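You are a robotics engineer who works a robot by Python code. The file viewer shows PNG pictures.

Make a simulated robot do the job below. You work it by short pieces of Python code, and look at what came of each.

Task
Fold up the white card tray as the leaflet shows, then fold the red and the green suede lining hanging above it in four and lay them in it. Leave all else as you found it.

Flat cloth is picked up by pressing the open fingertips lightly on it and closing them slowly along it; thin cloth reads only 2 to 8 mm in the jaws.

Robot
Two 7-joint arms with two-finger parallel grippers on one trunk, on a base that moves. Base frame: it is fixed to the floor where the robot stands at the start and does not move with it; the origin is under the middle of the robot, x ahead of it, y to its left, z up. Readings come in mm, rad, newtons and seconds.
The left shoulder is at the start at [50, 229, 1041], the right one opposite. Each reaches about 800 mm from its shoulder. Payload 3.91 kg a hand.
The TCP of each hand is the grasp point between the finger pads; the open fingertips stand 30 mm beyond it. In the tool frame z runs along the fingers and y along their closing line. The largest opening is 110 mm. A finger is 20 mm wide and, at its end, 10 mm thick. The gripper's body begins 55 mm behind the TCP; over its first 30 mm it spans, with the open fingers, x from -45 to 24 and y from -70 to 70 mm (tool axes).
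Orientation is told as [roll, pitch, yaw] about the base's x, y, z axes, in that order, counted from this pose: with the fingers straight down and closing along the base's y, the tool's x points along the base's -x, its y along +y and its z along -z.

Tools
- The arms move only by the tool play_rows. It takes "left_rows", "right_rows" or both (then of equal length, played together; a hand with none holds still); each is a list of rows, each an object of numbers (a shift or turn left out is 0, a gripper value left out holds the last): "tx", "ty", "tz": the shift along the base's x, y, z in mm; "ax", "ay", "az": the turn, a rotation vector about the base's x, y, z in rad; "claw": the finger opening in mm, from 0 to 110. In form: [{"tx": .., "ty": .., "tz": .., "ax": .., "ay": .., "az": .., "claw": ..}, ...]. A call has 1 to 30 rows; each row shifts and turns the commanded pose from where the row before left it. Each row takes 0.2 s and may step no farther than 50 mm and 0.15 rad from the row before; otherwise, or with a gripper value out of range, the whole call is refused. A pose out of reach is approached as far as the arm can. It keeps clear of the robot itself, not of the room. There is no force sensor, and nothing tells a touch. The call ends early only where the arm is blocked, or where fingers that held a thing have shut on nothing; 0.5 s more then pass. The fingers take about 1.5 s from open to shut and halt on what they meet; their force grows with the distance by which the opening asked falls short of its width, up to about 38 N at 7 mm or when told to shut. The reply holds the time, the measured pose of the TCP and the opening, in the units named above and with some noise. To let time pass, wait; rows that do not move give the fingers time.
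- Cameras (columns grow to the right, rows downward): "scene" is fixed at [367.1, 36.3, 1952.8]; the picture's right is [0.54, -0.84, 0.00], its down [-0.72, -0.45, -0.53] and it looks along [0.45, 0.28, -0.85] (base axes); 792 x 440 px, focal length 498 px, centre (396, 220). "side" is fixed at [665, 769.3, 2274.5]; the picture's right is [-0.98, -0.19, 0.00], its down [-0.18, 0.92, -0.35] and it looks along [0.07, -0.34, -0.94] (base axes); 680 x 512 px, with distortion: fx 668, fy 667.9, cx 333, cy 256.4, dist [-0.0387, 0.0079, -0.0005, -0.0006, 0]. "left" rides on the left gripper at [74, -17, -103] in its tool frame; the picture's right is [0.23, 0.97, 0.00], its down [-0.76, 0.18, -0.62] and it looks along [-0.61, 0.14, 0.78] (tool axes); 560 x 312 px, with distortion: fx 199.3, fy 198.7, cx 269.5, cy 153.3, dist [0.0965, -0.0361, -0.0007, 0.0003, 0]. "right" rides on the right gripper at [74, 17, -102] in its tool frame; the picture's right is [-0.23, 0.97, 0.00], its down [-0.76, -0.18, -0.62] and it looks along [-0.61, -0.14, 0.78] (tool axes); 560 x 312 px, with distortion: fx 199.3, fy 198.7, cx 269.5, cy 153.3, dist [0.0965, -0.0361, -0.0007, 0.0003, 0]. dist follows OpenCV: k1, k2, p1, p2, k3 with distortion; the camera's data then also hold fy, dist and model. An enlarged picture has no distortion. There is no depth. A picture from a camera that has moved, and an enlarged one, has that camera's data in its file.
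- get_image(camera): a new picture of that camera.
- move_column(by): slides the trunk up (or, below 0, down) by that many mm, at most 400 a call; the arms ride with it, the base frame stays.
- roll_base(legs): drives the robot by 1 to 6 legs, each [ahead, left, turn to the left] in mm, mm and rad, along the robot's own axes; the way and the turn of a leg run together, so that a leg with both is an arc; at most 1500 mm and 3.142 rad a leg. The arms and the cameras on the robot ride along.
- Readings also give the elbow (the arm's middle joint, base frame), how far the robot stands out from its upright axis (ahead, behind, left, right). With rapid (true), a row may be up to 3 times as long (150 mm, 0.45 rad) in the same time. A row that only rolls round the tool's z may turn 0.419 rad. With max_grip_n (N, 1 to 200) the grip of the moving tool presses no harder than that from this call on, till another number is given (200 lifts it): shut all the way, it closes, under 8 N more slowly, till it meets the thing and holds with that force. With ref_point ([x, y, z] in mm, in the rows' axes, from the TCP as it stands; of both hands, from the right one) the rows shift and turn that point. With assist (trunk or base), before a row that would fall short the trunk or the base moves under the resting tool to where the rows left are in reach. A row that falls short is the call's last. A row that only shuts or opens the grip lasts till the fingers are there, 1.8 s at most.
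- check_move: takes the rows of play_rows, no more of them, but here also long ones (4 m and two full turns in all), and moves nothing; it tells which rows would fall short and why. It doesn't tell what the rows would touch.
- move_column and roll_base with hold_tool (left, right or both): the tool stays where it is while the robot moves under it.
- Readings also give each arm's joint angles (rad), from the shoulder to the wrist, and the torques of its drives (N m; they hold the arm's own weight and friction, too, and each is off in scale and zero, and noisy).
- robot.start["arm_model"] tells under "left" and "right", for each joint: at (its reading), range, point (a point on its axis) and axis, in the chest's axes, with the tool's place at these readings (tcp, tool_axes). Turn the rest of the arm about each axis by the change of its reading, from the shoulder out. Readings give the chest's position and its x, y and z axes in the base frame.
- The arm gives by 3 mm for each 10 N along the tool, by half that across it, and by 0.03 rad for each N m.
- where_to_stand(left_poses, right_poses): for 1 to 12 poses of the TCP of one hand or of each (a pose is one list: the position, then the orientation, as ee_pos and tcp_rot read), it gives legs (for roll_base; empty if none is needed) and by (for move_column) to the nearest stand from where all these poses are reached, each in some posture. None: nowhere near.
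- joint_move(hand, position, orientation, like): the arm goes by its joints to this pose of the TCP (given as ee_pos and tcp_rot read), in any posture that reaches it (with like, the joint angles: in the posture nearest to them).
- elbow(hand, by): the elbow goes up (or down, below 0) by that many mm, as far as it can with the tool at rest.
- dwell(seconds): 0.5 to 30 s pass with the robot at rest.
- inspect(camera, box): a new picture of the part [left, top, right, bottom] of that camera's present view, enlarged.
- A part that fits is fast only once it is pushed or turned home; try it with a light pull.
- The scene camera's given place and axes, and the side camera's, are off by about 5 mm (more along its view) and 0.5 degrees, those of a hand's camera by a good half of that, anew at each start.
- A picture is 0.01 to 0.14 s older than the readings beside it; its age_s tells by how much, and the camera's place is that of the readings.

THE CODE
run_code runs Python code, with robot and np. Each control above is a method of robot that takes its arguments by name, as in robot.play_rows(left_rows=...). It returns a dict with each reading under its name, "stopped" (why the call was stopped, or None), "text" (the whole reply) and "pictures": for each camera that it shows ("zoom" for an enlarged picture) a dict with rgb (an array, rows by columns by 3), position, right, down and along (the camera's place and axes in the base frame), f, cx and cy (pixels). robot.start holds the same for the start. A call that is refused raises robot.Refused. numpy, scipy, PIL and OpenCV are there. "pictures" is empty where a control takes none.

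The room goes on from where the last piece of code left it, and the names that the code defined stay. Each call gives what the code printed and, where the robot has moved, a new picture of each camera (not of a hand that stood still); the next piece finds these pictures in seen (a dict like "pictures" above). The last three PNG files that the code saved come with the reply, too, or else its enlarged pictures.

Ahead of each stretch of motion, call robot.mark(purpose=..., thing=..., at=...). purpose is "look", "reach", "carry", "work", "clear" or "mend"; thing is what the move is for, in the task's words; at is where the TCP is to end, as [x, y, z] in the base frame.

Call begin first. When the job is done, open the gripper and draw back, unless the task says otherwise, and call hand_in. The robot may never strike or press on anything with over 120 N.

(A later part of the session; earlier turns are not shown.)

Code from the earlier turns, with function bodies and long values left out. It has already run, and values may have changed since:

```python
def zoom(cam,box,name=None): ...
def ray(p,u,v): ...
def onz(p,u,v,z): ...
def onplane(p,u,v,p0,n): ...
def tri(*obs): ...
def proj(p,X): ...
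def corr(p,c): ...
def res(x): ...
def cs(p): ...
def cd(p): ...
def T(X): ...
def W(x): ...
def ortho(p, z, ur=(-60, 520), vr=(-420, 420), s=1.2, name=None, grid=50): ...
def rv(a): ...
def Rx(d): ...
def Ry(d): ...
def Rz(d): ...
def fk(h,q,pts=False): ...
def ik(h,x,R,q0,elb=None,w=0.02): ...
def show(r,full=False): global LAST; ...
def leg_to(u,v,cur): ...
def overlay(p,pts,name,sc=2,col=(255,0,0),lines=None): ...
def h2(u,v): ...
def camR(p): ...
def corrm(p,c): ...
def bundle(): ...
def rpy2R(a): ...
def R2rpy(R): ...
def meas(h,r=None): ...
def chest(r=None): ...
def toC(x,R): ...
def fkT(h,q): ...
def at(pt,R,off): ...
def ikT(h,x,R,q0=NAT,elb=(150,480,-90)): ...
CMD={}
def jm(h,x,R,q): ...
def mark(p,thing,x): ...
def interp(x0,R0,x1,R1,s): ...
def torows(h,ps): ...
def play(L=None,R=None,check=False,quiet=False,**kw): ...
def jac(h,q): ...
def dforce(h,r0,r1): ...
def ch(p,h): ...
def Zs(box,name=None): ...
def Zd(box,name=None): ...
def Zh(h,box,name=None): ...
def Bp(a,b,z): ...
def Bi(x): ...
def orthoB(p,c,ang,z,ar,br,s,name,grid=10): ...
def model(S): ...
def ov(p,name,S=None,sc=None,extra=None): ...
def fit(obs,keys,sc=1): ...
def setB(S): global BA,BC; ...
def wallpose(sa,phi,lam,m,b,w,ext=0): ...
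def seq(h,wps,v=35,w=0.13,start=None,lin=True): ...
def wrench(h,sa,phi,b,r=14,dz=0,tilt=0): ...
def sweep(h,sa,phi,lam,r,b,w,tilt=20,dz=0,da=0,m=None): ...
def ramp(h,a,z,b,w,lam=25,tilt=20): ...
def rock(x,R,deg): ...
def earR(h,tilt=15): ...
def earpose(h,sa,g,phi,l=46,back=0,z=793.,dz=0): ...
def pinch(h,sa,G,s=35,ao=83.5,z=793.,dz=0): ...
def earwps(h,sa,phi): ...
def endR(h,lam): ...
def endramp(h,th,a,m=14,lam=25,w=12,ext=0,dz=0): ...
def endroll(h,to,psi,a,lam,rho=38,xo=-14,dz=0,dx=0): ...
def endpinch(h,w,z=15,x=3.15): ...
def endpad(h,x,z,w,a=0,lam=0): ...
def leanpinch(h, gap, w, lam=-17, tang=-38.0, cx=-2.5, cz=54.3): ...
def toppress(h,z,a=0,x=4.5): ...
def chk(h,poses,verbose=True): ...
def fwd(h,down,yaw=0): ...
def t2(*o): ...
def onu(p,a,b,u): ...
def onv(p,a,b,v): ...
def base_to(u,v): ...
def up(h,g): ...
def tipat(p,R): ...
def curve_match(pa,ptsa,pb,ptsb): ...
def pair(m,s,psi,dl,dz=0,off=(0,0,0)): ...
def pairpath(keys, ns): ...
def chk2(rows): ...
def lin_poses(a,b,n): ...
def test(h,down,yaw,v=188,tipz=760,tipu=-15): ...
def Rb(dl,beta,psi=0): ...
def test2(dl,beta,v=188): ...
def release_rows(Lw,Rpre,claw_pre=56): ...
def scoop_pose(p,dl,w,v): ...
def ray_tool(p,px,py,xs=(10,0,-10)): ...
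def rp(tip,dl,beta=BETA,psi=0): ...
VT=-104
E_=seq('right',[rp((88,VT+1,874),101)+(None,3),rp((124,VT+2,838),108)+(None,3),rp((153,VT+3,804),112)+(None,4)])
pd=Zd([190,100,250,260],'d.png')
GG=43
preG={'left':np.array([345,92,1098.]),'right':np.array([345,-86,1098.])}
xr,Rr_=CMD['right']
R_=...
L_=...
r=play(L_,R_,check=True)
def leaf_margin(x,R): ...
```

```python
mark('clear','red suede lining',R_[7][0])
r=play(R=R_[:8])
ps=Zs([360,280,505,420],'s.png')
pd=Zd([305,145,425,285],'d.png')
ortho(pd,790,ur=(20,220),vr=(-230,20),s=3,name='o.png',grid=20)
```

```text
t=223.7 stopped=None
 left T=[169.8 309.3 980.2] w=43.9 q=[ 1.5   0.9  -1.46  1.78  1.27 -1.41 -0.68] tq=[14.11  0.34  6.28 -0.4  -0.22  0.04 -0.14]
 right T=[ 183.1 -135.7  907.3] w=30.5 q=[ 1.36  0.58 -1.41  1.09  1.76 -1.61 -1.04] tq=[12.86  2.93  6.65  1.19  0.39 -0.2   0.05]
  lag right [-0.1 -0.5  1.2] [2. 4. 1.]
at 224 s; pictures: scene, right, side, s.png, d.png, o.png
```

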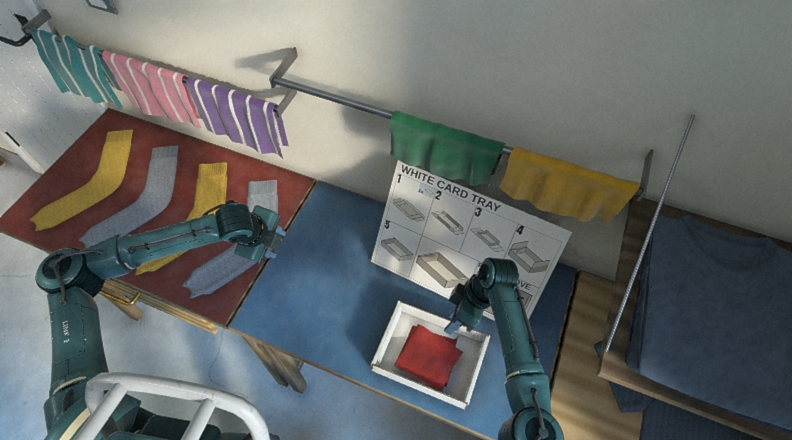

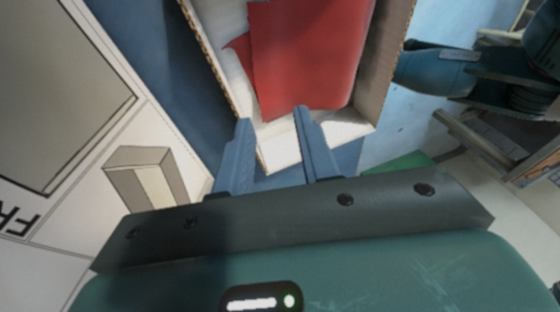

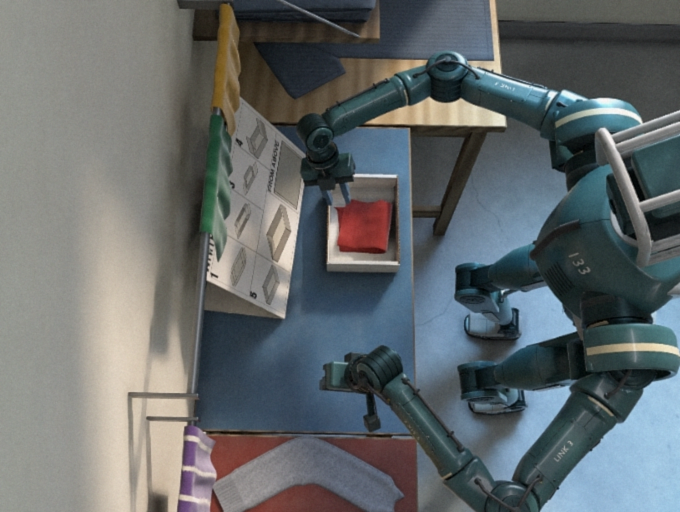

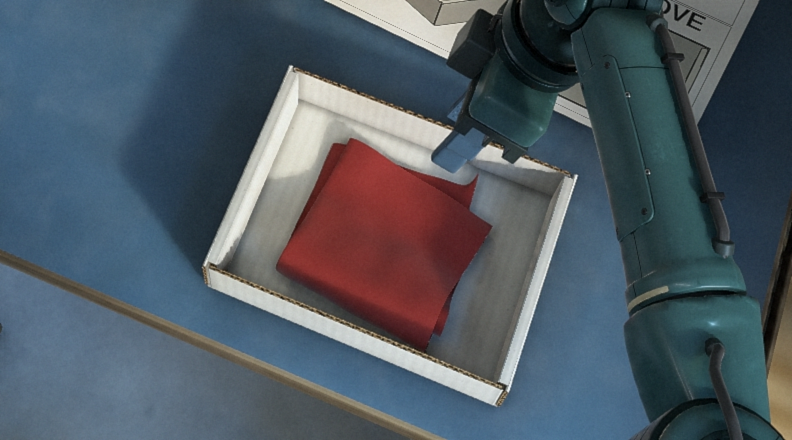

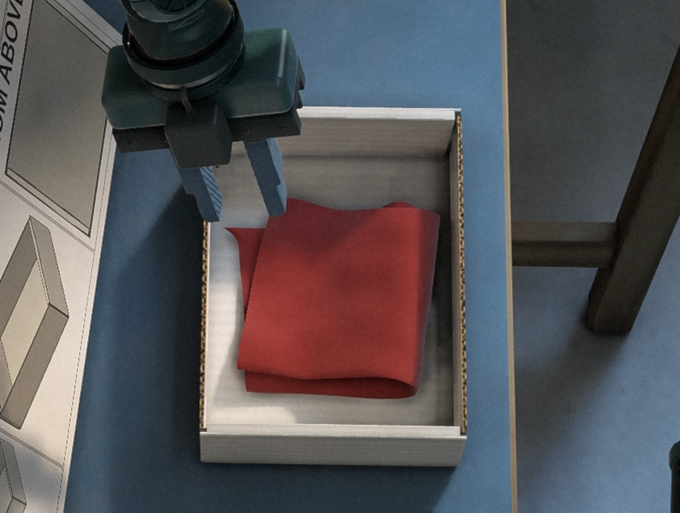

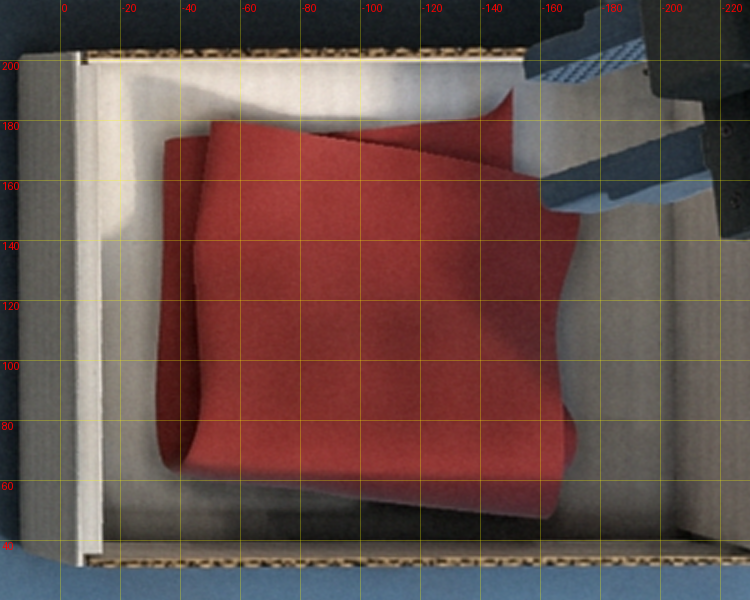

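```python
pr=Zh('right',[205,0,400,135],'r.png')
print('top fold-side end',t2((ps,351,139),(pd,237,367)))
print('low fold-side end',t2((ps,333,146),(pd,247,389)))
print('curl',t2((ps,476,176),(pd,224,228)))
print('crease right',t2((ps,428,346),(pd,439,215)))
print('crease left',t2((ps,277,267),(pd,417,387)))
ps3=Zs([420,325,480,395],'s3.png')
```

```text
top fold-side end (array([179.2, -49.1, 795.2]), [0.5, 0.5])
low fold-side end (array([172.2, -37.4, 785.7]), [0.8, 0.8])
curl (array([ 189.5, -148.3,  792.4]), [0.8, 0.8])
crease right (array([  50. , -155.4,  807.8]), [1.3, 1.3])
crease left (array([ 63.4, -34.7, 803.7]), [0.5, 0.5])
at 224 s; pictures: r.png, s3.png
```

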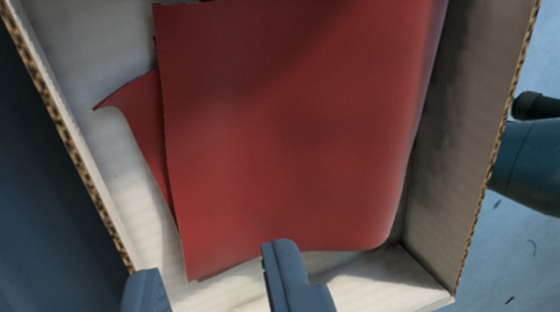

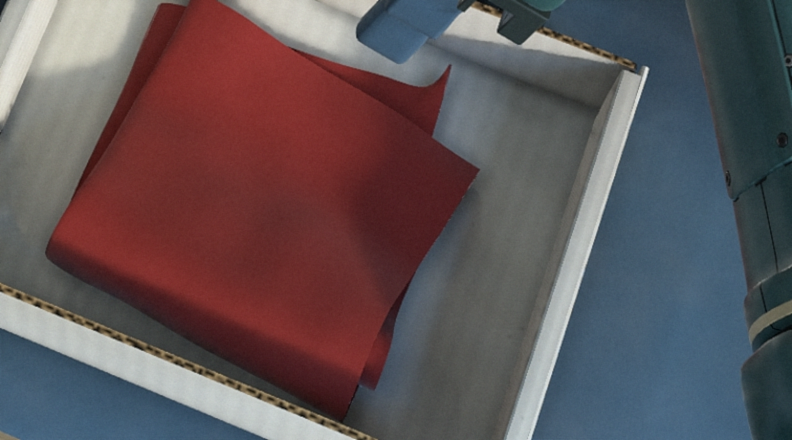

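```python
GG=42
R_=seq('right',[(np.array([215,-110,975.]),Rb(50,6),44,7),(tipat(preG['right'],up('right',GG)),up('right',GG),44,12)])
L_=seq('left',[(np.array([225,200,1020.]),fwd('left',25),44,7),(tipat(preG['left'],up('left',GG)),up('left',GG),44,12)])
r=play(L_,R_,check=True)
if r['text'].startswith('every'):
    mark('reach','green suede lining',R_[-1][0])
    r=play(L_,R_)
    pl=Zh('left',[200,30,380,200],'l.png')
    pr=Zh('right',[170,20,350,200],'r.png')
    ps=Zs([375,100,515,195],'s.png')
```

```text
every row is in reach
t=228.2 stopped=None
 left T=[ 321.9   91.8 1077.6] w=43.9 q=[ 1.24  0.06 -1.71  0.88 -1.11 -1.33  0.73] tq=[18.54 -0.57  4.57  0.2  -0.42 -0.53 -0.2 ]
 right T=[ 323.2  -87.6 1078.6] w=44.4 q=[ 1.12  0.42 -1.46  1.14 -1.34 -1.18  0.78] tq=[13.09  1.52  6.29  1.68 -0.66 -0.8   0.12]
  lag left [-0.8 -0.2 -0.3] [ 5. -0. -2.]
  lag right [ 0.5 -1.6  0.7] [-0.  3.  1.]
at 228 s; pictures: scene, right, left, side, l.png, r.png, s.png
```

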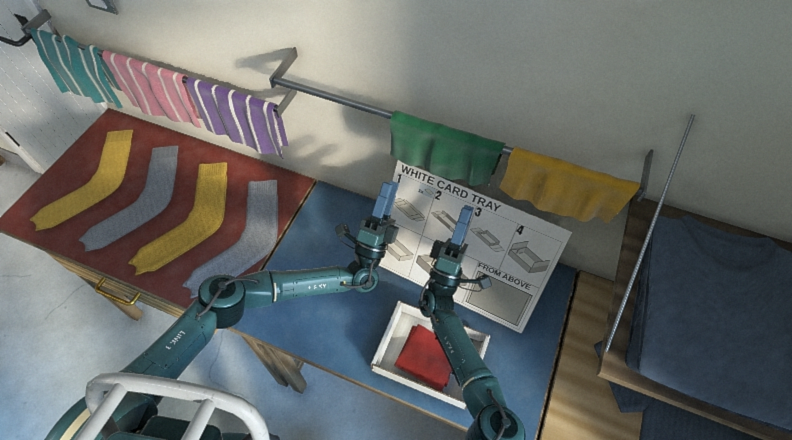

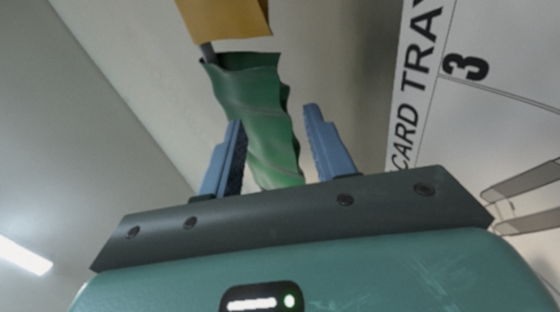

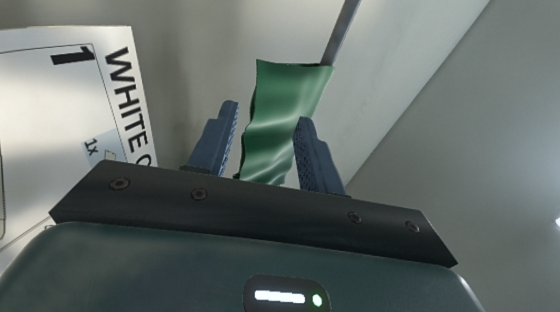

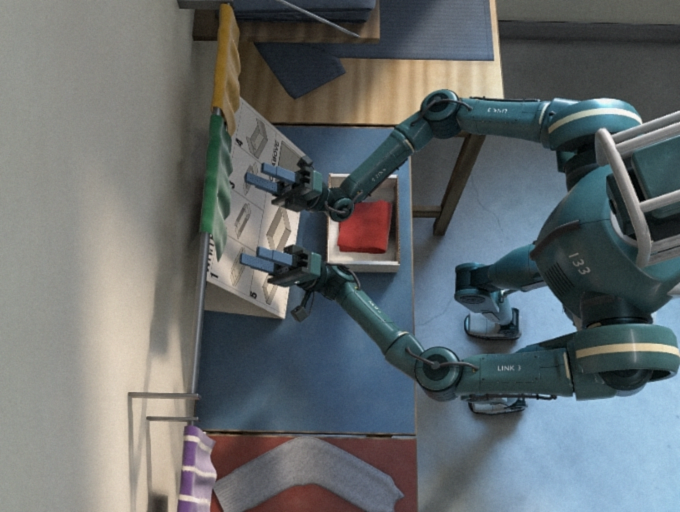

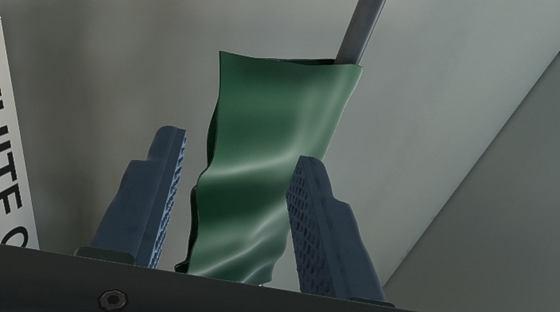

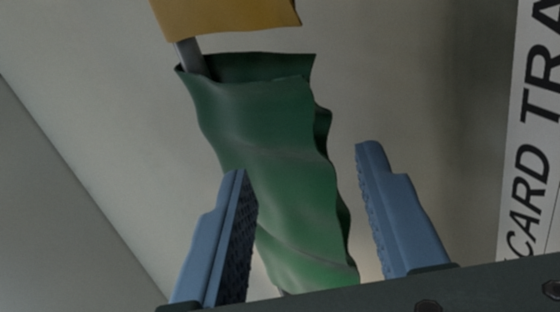

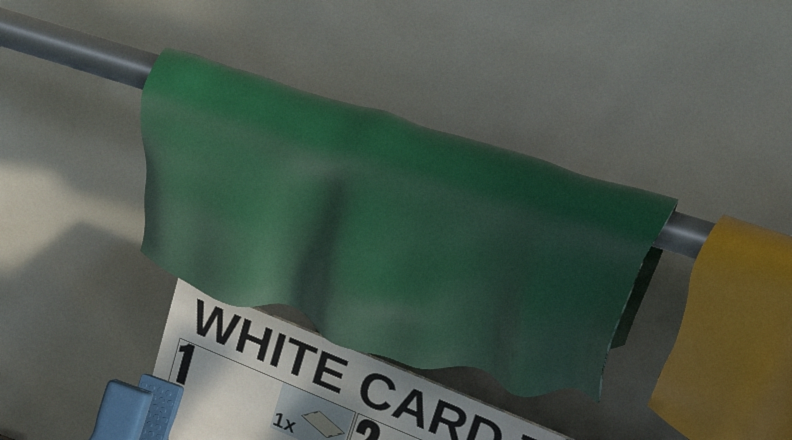

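```python
pr2=Zh('right',[245,35,315,125],'r2.png')
ps2=Zs([455,150,505,190],'s2.png')
print('front left corner',t2((pl,220,51),(ps,140,248)))
print('back right corner',t2((pr,315,54),(ps,625,346)))
print('top right',t2((pr,175,66),(ps,677,199)),'top left',t2((pl,362,66),(ps,163,48)))
hemS=[(140,248),(160,267),(178,279),(200,296),(225,305),(250,307),(275,303),(295,308),(310,322),(330,340),(370,354),(420,369),(450,370),(478,365),(495,375),(510,392),(535,392),(560,388),(580,390),(599,402)]
print('left');_=curve_match(pl,[(220,70),(220,90),(217,115),(216,140),(210,165)],ps,hemS[:8])
```

```text
front left corner (array([ 396.5,  117.3, 1122.5]), [0.7, 0.7])
back right corner (array([ 416.5, -111.4, 1138. ]), [1.7, 1.7])
top right (array([ 398.4, -114.4, 1257.9]), [0.2, 0.2]) top left (array([ 396.2,  106.9, 1257.1]), [1.3, 1.3])
left
(220, 70) [ 393.3  110.4 1122. ] 0.0
(220, 90) [ 389.8  102.2 1121.2] 0.0
(217, 115) [ 386.9   90.9 1119.6] 0.0
(216, 140) [ 383.3   79.2 1118.9] 0.1
(210, 165) [ 384.2   63.8 1119.1] 0.1
at 228 s; pictures: r2.png, s2.png
```

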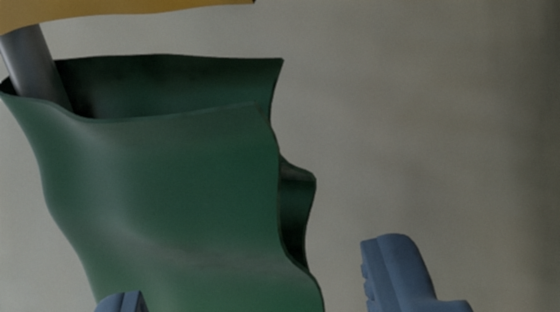

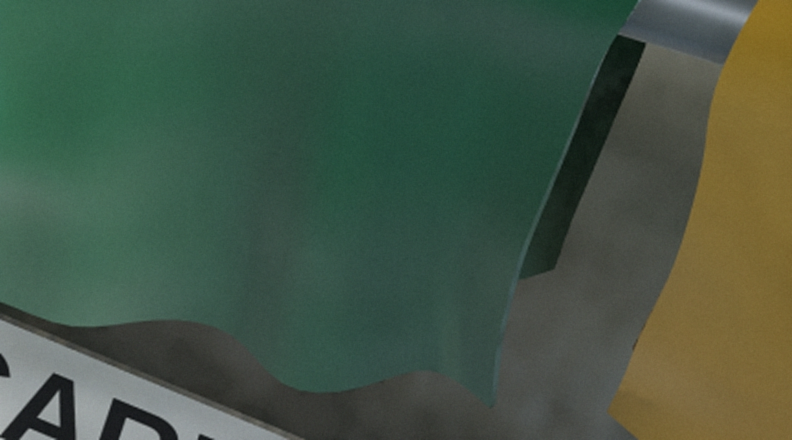

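```python
print('front right corner',t2((pr2,256,103),(ps2,493,407)))
_=curve_match(pr2,[(268,120),(276,145),(279,170),(278,200),(279,235),(290,260),(315,282)],ps2,[(493,407),(470,388),(445,373),(420,371),(385,380),(350,390),(315,392),(285,384),(260,360),(235,335),(205,323),(165,320),(120,324),(75,326)])
print('back hem');
for px in ((283,60),(272,110),(285,160),(316,180),(306,240)): print(px,[np.round(onu(pr2,*px,u)) for u in (405,412,420)])
```

```text
front right corner (array([ 391.1, -109.1, 1126.1]), [1.8, 1.8])
(268, 120) [ 392.3 -106.4 1124.3] 0.0
(276, 145) [ 394.4  -99.2 1125.4] 0.0
(279, 170) [ 393.8  -92.7 1125.5] 0.0
(278, 200) [ 389.7  -86.4 1124.3] 0.0
(279, 235) [ 385.4  -78.7 1122.4] 0.0
(290, 260) [ 385.1  -71.7 1120.1] 0.0
(315, 282) [ 390.7  -62.1 1117.8] 0.0
back hem
(283, 60) [array([ 405., -116., 1127.]), array([ 412., -114., 1133.]), array([ 420., -112., 1140.])]
(272, 110) [array([ 405., -104., 1134.]), array([ 412., -101., 1141.]), array([ 420.,  -98., 1148.])]
(285, 160) [array([ 405.,  -90., 1133.]), array([ 412.,  -87., 1140.]), array([ 420.,  -83., 1147.])]
(316, 180) [array([ 405.,  -85., 1123.]), array([ 412.,  -82., 1129.]), array([ 420.,  -77., 1136.])]
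(306, 240) [array([ 405.,  -66., 1131.]), array([ 412.,  -61., 1138.]), array([ 420.,  -56., 1145.])]
at 228 s; pictures: none, as the robot has not moved
```

```python
pr3=Zh('right',[340,0,480,170],'r3.png')
ps3=Zs([385,150,585,250],'s3.png')
```

```text
at 228 s; pictures: r3.png, s3.png
```

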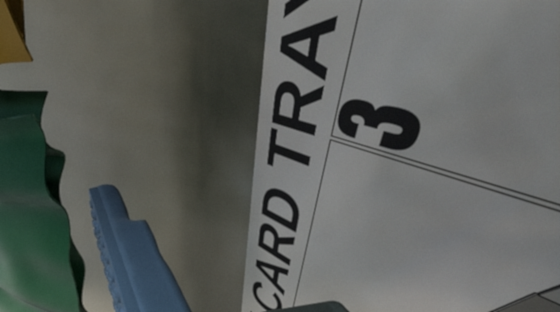

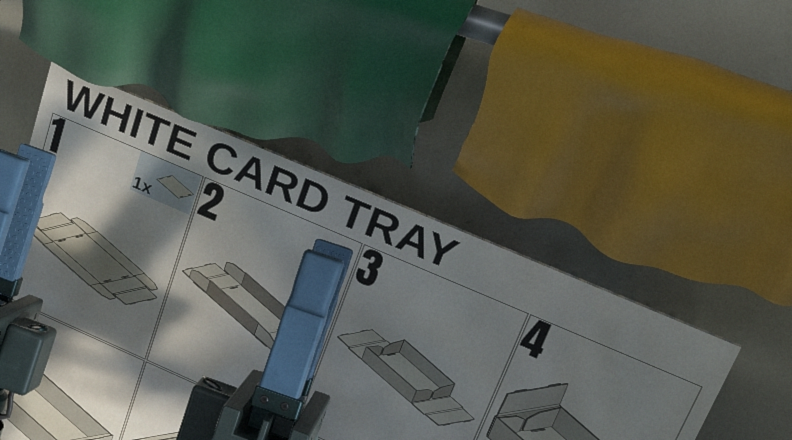

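```python
print('box 3 corner',t2((pr3,332,137),(ps3,361,243)))
_=curve_match(pr3,[(268,5),(257,140),(244,290)],ps3,[(100,82),(740,346)])
def hem_pose(h,hem,Gd,w,s=21,gap=4):
    f=np.array([np.cos(np.radians(Gd)),0,np.sin(np.radians(Gd))]);n=np.array([-f[2],0,f[0]])
    tip=np.array(hem,float)+s*f+(w/2-gap)*n;R_=up(h,Gd);return tipat(tip,R_),R_
HG={'left':(388,95,1120.2),'right':(390,-86,1124.4)}
for Gd in (42,40,38):
    for h in HG:
        x_,Rm=hem_pose(h,HG[h],Gd,46)
        cs_=[x_+Rm@np.array([px,py,-55]) for px in (-45,24) for py in (-72,72)]
        print(Gd,h,leaf_margin(x_,Rm),[c.round() for c in cs_ if c[2]<1080])
```

```text
box 3 corner (array([ 414.4,  -92.7, 1015.2]), [3.1, 3.1])
(268, 5) [ 423.5 -135.7 1042.7] 0.8
(257, 140) [ 430.   -84.9 1041.9] 2.1
(244, 290) [ 437.3    0.2 1040.1] 0.7
42 left 30 [array([ 376.,   50., 1038.]), array([ 376.,  119., 1038.])]
42 right 17 [array([ 378.,  -41., 1042.]), array([ 378., -110., 1042.])]
40 left 33 [array([ 373.,   50., 1038.]), array([ 373.,  119., 1038.])]
40 right 20 [array([ 375.,  -41., 1043.]), array([ 375., -110., 1043.])]
38 left 36 [array([ 370.,   50., 1039.]), array([ 370.,  119., 1039.])]
38 right 22 [array([ 372.,  -41., 1043.]), array([ 372., -110., 1043.])]
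at 228 s; pictures: none, as the robot has not moved
```

```python
PP={h:seq(h,[hem_pose(h,HG[h],42,46)+(47,5)]) for h in HG}
r=play(PP['left'],PP['right'],check=True)
if r['text'].startswith('every'):
    mark('reach','green suede lining',PP['right'][-1][0])
    r=play(PP['left'],PP['right'])
    pl=Zh('left',[190,60,370,200],'l.png')
    pr=Zh('right',[180,60,360,200],'r.png')
    ps=Zs([375,100,515,195],'s.png')
```

```text
every row is in reach
t=229.6 stopped=None
 left T=[ 368.3   94.7 1128.4] w=47.0 q=[ 1.33 -0.05 -1.68  0.61 -1.11 -1.16  0.85] tq=[19.01 -0.33  3.42 -0.35 -0.39 -0.69 -0.2 ]
 right T=[ 370.5  -87.3 1133.1] w=47.5 q=[ 1.24  0.33 -1.42  0.94 -1.33 -1.04  0.86] tq=[13.74  2.28  6.31  1.81 -0.37 -0.72  0.05]
  lag left [-0.2 -0.3  0.1] [ 4. -0. -4.]
  lag right [-0.1 -1.3  0.6] [2. 3. 0.]
at 230 s; pictures: scene, right, left, side, l.png, r.png, s.png
```

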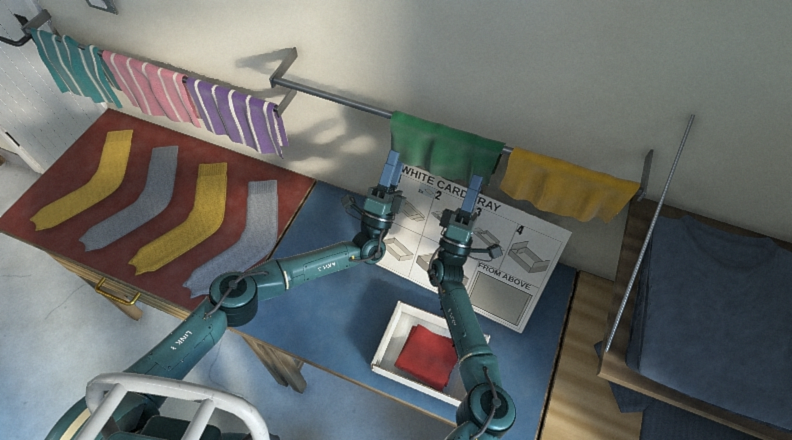

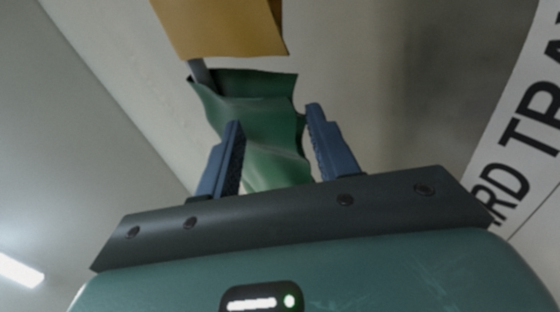

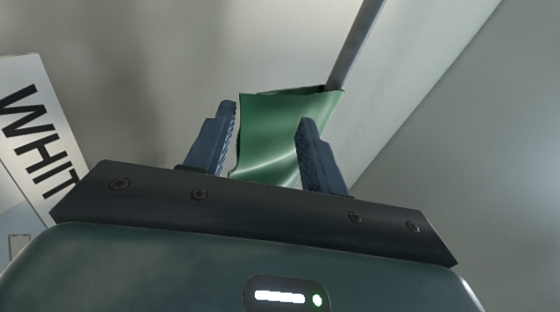

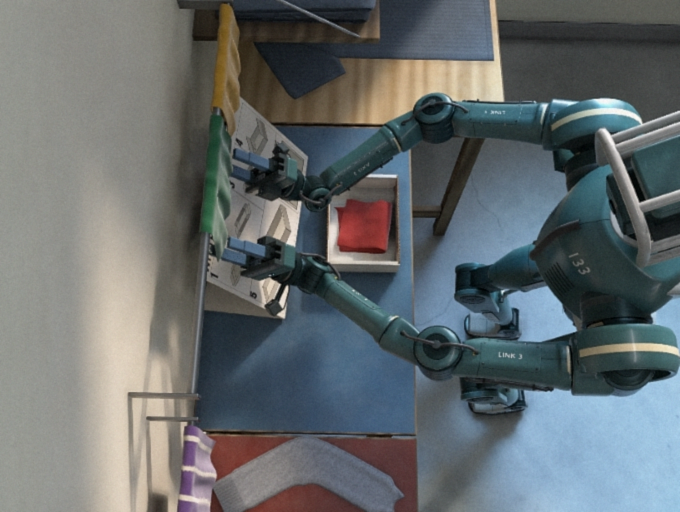

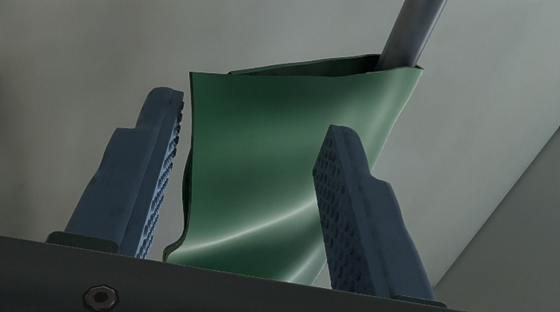

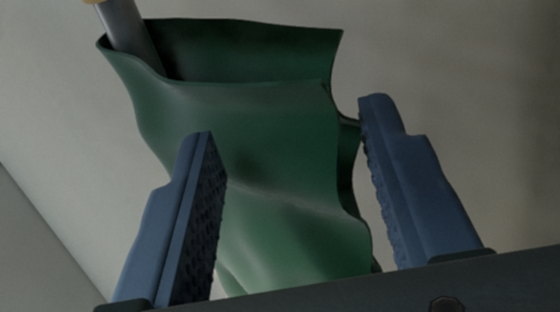

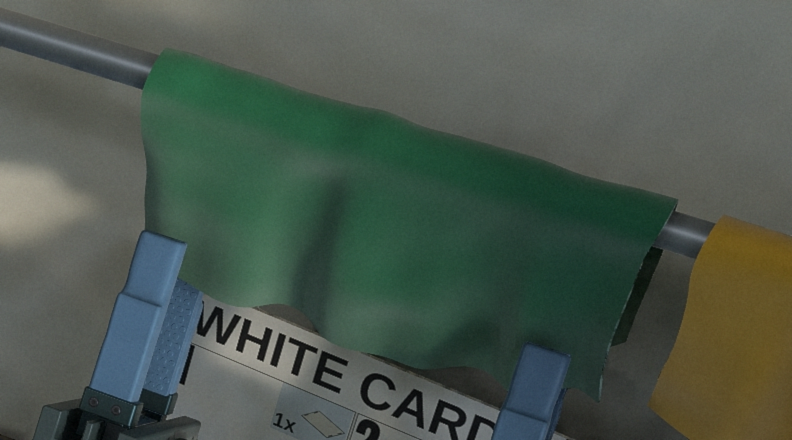

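```python
PP={}
for h in HG:
    x0=CMD[h][0]
    PP[h]=seq(h,[(x0+[-3,0,1.5],None,36,1),(x0+[-7,0,3],None,26,1),(x0+[-11,0,4.5],None,16,1),(None,None,0,1)])
mark('work','green suede lining',PP['right'][-1][0])
r=play(PP['left'],PP['right'])
pl=Zh('left',[215,70,335,170],'l.png')
pr=Zh('right',[210,60,330,170],'r.png')
ps=Zs([375,100,515,195],'s.png')
```

```text
t=231.3 stopped=None
 left T=[ 357.4   95.3 1132.7] w=1.9 q=[ 1.35  0.01 -1.7   0.75 -1.06 -1.2   0.78] tq=[18.9  -1.12  4.05 -0.46 -0.45 -0.63 -0.16]
 right T=[ 359.6  -87.  1137.9] w=1.9 q=[ 1.23  0.37 -1.41  1.03 -1.31 -1.05  0.8 ] tq=[13.27  1.78  6.3   2.06 -0.5  -0.72  0.02]
  lag left [-0.2  0.3 -0.1] [ 4.  2. -2.]
  lag right [-0.  -1.   0.9] [-0.  6.  1.]
at 231 s; pictures: scene, right, left, side, l.png, r.png, s.png
```

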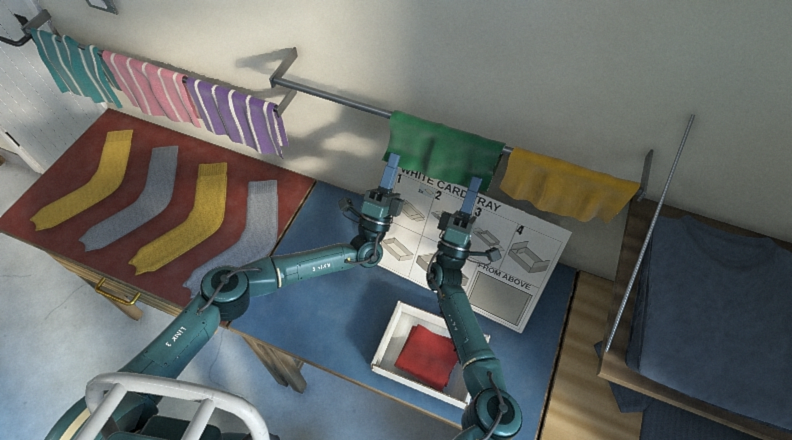

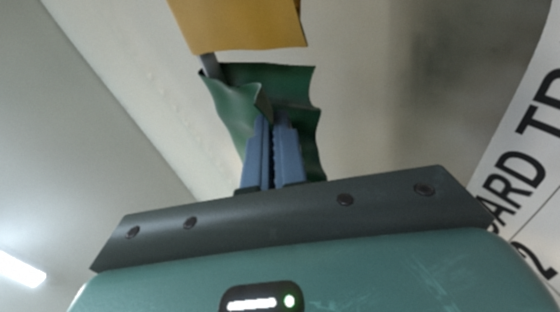

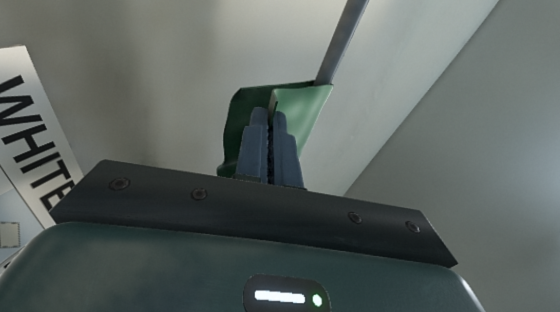

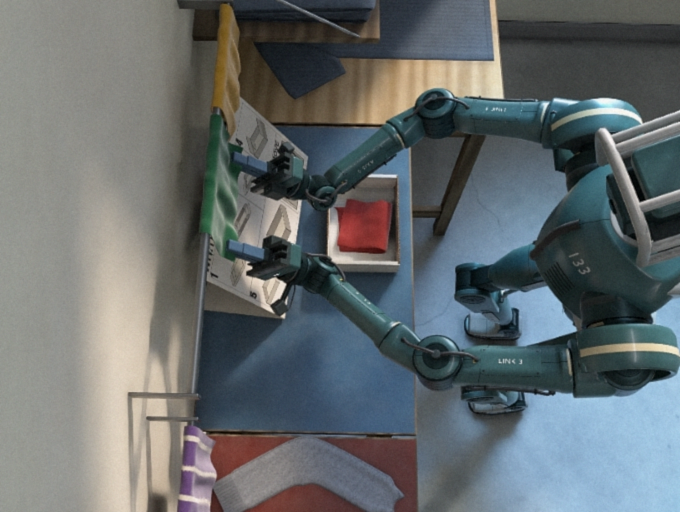

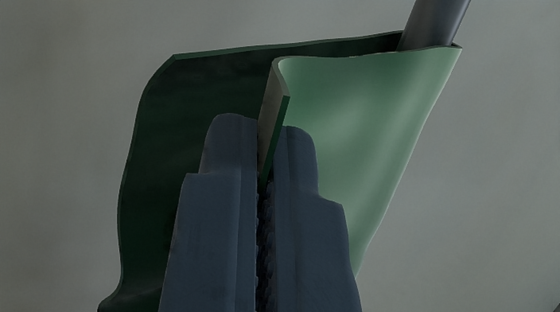

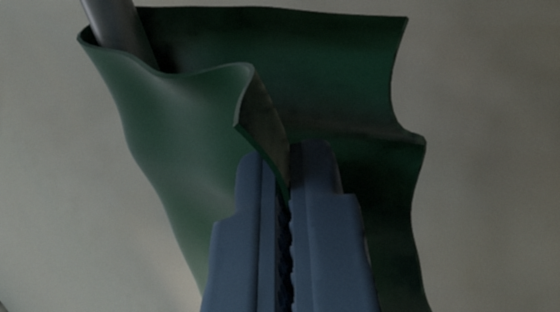

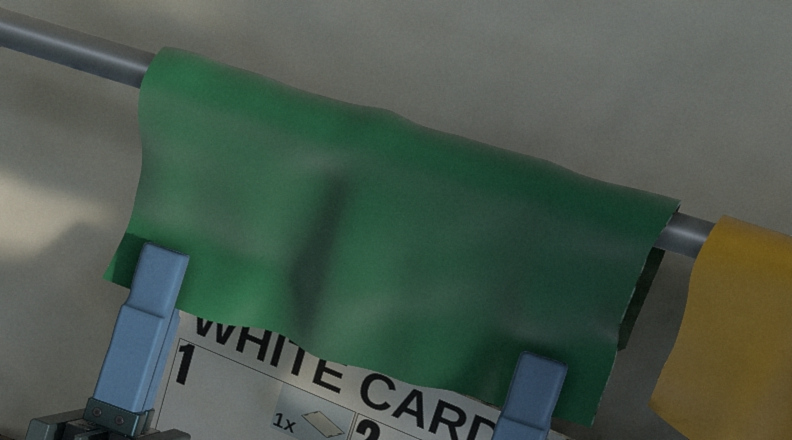

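```python
tl=CMD['left'][0]+CMD['left'][1][:,2]*30;tr=CMD['right'][0]+CMD['right'][1][:,2]*30
print(tl,tr)
m=(tl+tr)/2
KG=(m[0],m[1],m[2],181,0,-42,tl[2]-tr[2])
ks=[KG,(325,5,1185,182,0,-17,0),(250,8,1200,184,0,13,0),(180,20,1190,185,0,43,0),(130,55,1150,186,0,70,0),(108,105,1112,186,-10,90,0),(98,122,1090,186,-48,90,0),(88,82,1042,186,-90,90,0)]
rows=pairpath(ks,[4,4,4,4,4,6,7])
t=chk2({h:rows[h][:22]+rows[h][23::2]+[rows[h][-1]] for h in rows});print(len(rows['left']),t)
if t.startswith('every'):
    mark('carry','green suede lining',rows['right'][-1][0])
    r=play(rows['left'],rows['right']);KC=ks[-1]
```

```text
[ 379.89   95.   1152.87] [ 381.89  -86.   1157.07]
33 every row is in reach
t=239.0 stopped=None
 left T=[ 181.1   81.7 1071.3] w=1.9 q=[ 1.74  0.11 -1.48  1.06  1.67 -1.74 -2.18] tq=[17.13  1.17  5.26 -1.07  0.05 -0.02 -0.15]
 right T=[  -5.1   79.9 1072.2] w=1.9 q=[ 2.02  0.26 -1.68  1.84  1.99 -1.47  1.53] tq=[ 9.43  2.78  7.15 -3.88  0.09 -0.15  0.05]
  lag left [ 0.1 -0.3 -0.7] [-4.  0. -3.]
  lag right [-0.1 -2.1  0.2] [7. 2. 2.]
at 239 s; pictures: scene, right, left, side
```

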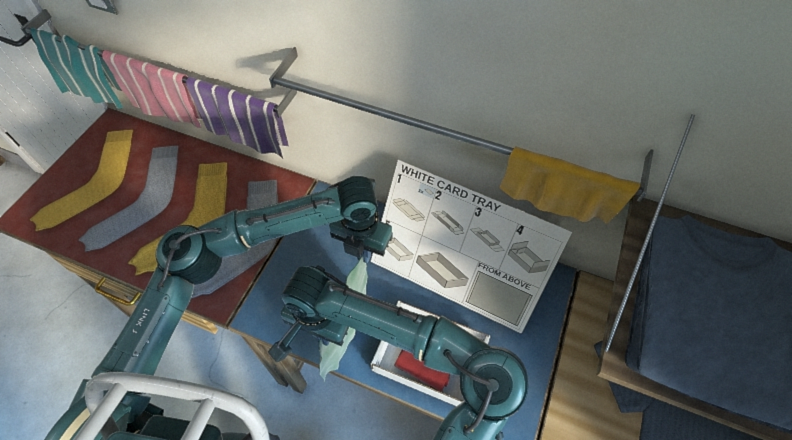

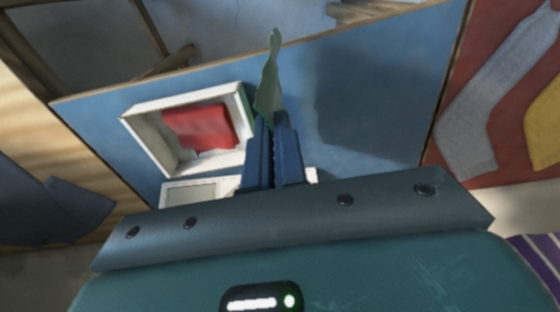

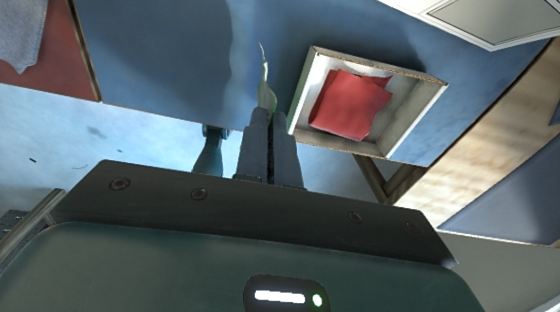

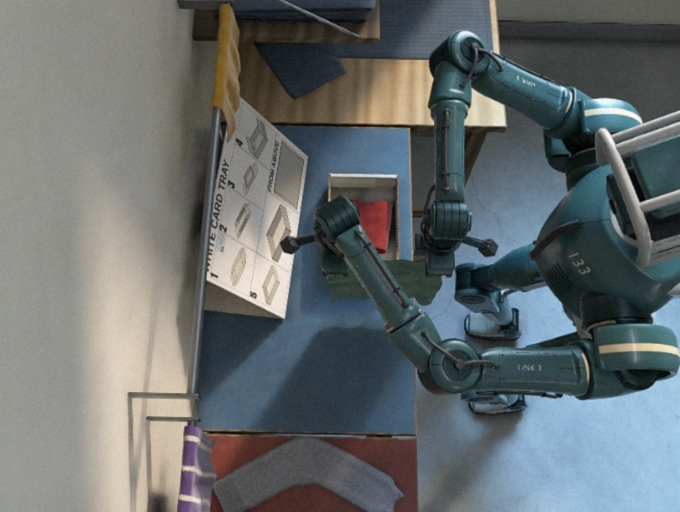

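```python
pd=Zd([310,235,460,325],'d.png')
pl=Zh('left',[200,20,400,160],'l.png')
pr=Zh('right',[200,10,370,150],'r.png')
```

```text
at 242 s; pictures: d.png, l.png, r.png
```

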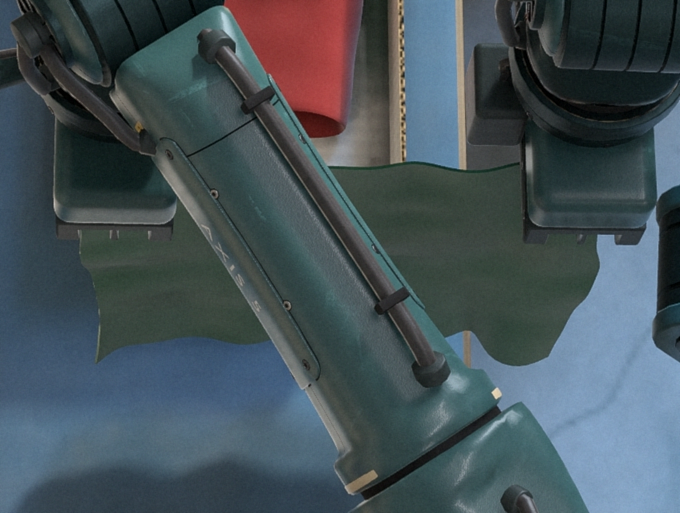

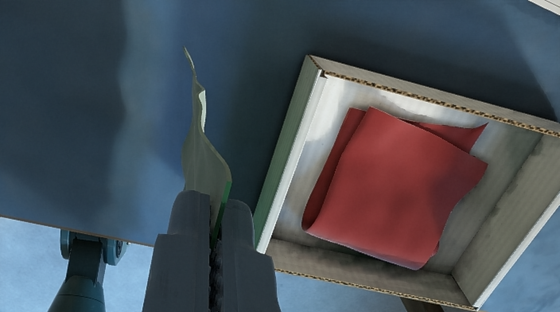

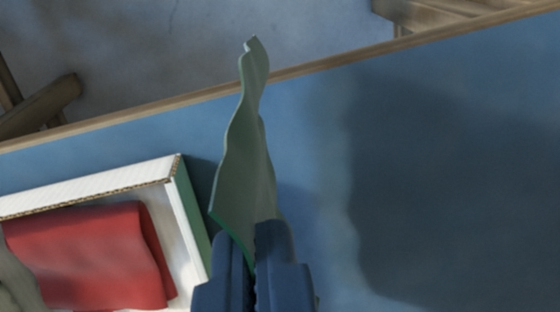

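```python
print('far bottom',t2((pd,97,362),(pl,186,47)))
print('near bottom',t2((pd,548,357),(pr,255,36)))
for px in ((200,337),(268,341),(465,330),(510,365)): print(px,[T(onz(pd,*px,z)).round() for z in (800,805)])
print('top hem',[np.round(onv(pd,*px,81)) for px in ((335,167),(410,162),(470,171),(520,163))])
print('top near corner',[np.round(onu(pr,208,212,u)) for u in (-28,-32,-36)])
print('top far corner',[np.round(onu(pl,230,180,u)) for u in (200,205,210)])
```

```text
far bottom (array([189. , 101.3, 821.2]), [0.3, 0.3])
near bottom (array([-35.3,  96. , 826.7]), [0.6, 0.6])
(200, 337) [array([137.,  81., 800.]), array([138.,  83., 805.])]
(268, 341) [array([103.,  83., 800.]), array([103.,  84., 805.])]
(465, 330) [array([  3.,  75., 800.]), array([  4.,  76., 805.])]
(510, 365) [array([-19.,  92., 800.]), array([-19.,  94., 805.])]
top hem [array([  88.,   81., 1059.]), array([  57.,   81., 1067.]), array([  30.,   81., 1057.]), array([  10.,   81., 1069.])]
top near corner [array([ -28.,   76., 1062.]), array([ -32.,   78., 1072.]), array([ -36.,   79., 1081.])]
top far corner [array([ 200.,   81., 1048.]), array([ 205.,   83., 1060.]), array([ 210.,   84., 1072.])]
at 242 s; pictures: none, as the robot has not moved
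```

```python
ks=[KC,(88,92,1004,187,-90,90,3),(88,168,991,187,-90,90,3),(88,212,938,187,-90,90,3),(88,246,886,187,-90,95,3)]
rows=pairpath(ks,[3,3,3,3])
t=chk2(rows);print(t)
if t.startswith('every'):
    mark('work','green suede lining',rows['right'][-1][0])
    r=play(rows['left'],rows['right']);KC=ks[-1]
    ps=Zs([235,250,385,395],'s.png')
    pl=Zh('left',[240,50,400,200],'l.png')
    pr=Zh('right',[140,30,310,200],'r.png')
```

```text
every row is in reach
t=245.2 stopped=None
 left T=[181.4 243.  916.3] w=1.9 q=[ 1.51  0.52 -1.63  1.36  1.48 -1.54 -2.3 ] tq=[17.03  0.32  5.77 -0.41 -0.06 -0.19 -0.15]
 right T=[ -5.7 242.  914.8] w=1.9 q=[ 1.71 -0.26 -1.87  1.4   1.76 -1.18  1.6 ] tq=[10.31  3.25  7.09 -1.47  0.03  0.08  0.1 ]
  lag left [-0.1 -0.4 -1.1] [-0.  2. -1.]
  lag right [-0.2 -1.4  0.4] [ 4. -2.  0.]
at 245 s; pictures: scene, right, left, side, s.png, l.png, r.png
```

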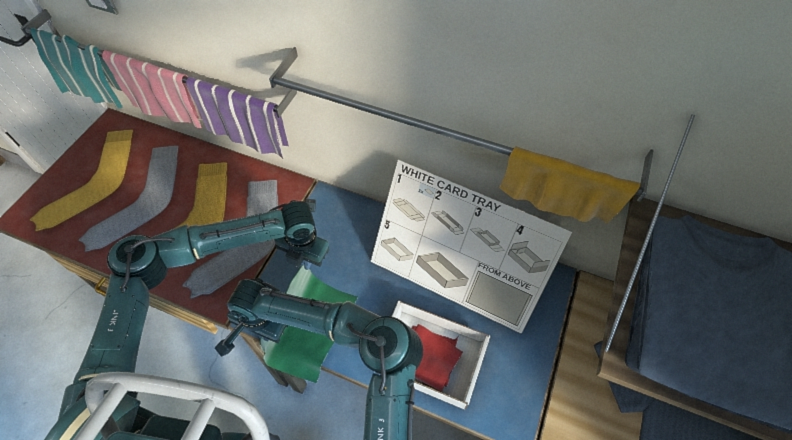

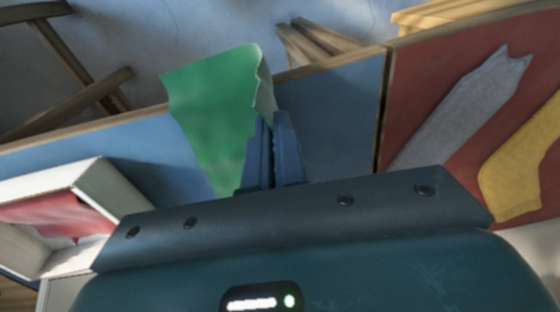

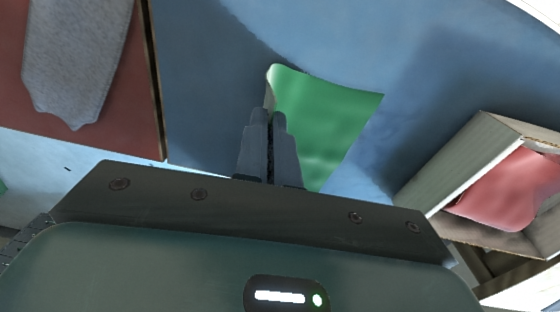

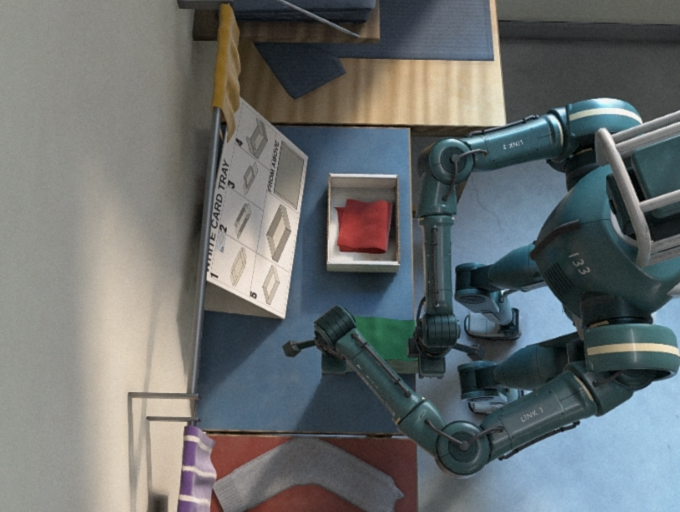

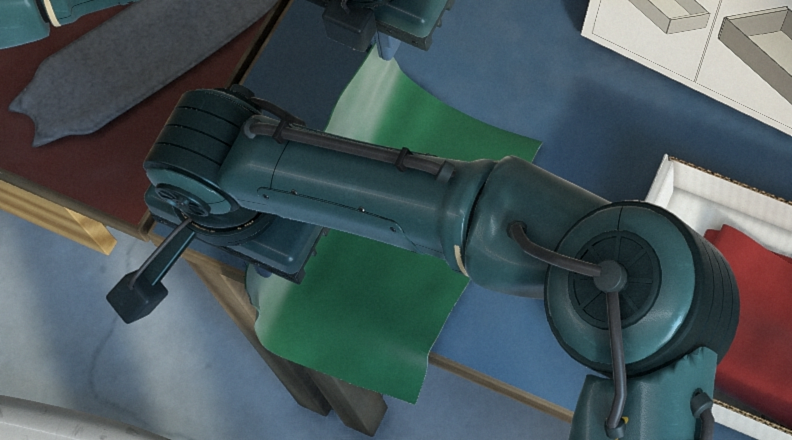

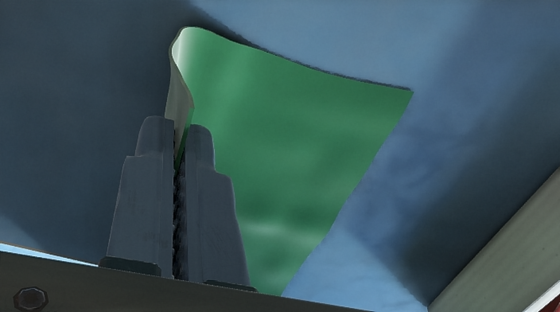

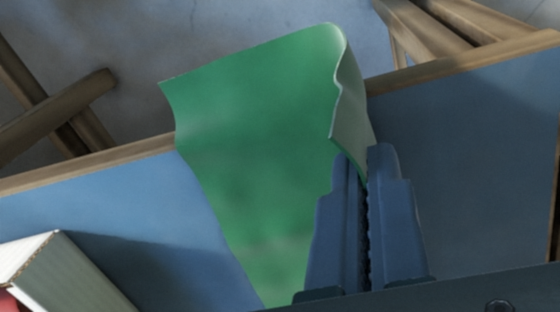

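```python
print('far corner',t2((ps,542,143),(pl,413,91)))
print('near corner',t2((ps,415,404),(pr,159,83)))
for px in ((175,125),(177,150),(200,185),(230,250),(265,305)): print('hem R',T(onz(pr,*px,781)).round(1))
for px in ((378,150),(340,210),(325,240),(288,295)): print('hem L',T(onz(pl,*px,781)).round(1))
for px in ((350,80),(300,65),(250,47)): print('far edge L',T(onz(pl,*px,781)).round(1))
print('top near corner',[np.round(onv(pr,329,138,v)) for v in (232,236,240)])
```

```text
far corner (array([192.9, 120. , 779.6]), [0.3, 0.3])
near corner (array([-32. , 126.1, 752.9]), [2.1, 2.1])
hem R [ -9.2 134.6 781. ]
hem R [  6.7 127.  781. ]
hem R [ 35.4 128.3 781. ]
hem R [ 97.6 121.8 781. ]
hem R [169.1 122.9 781. ]
hem L [154.4 120.5 781. ]
hem L [105.8 121.4 781. ]
hem L [ 77.9 119.2 781. ]
hem L [ 14.8 121.7 781. ]
far edge L [189.8 156.9 781. ]
far edge L [190.6 186.6 781. ]
far edge L [192.8 216.2 781. ]
top near corner [array([  1., 232., 837.]), array([-16., 236., 877.]), array([-34., 240., 917.])]
at 245 s; pictures: none, as the robot has not moved
```

```python
ks=[KC,(85,206,868,187,-90.5,108,2),(81,166,833,187,-91.2,120,1),(79,140,796,187,-91.8,125,0)]
rows=pairpath(ks,[3,3,4])
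t=chk2(rows);print(t)
if t.startswith('every'):
    mark('work','green suede lining',rows['right'][-1][0])
    r=play(rows['left'],rows['right']);KC=ks[-1]
    pd=Zd([300,290,450,400])
    ortho(pd,784,ur=(-70,230),vr=(90,300),s=3,name='o.png',grid=20)
    pl=Zh('left',[140,40,380,200],'l.png')
    pr=Zh('right',[170,30,410,200],'r.png')
```

```text
every row is in reach
t=247.9 stopped=None
 left T=[171.6 119.6 820. ] w=1.9 q=[ 1.34 -0.18 -1.91  0.71  1.28 -1.7  -2.21] tq=[17.64 -0.92  3.25 -1.05 -0.39 -0.49 -0.09]
 right T=[-15.3 124.1 819.9] w=1.9 q=[ 1.47  0.36 -2.07  1.92  1.14 -0.51  1.78] tq=[10.06  0.46  7.25  1.58  0.19  0.42  0.11]
  lag left [-0.3 -0.2 -0.6] [-4.  2.  1.]
  lag right [-0.3 -1.7 -0.7] [-2.  3. -1.]
at 248 s; pictures: scene, right, left, side, o.png, l.png, r.png
```

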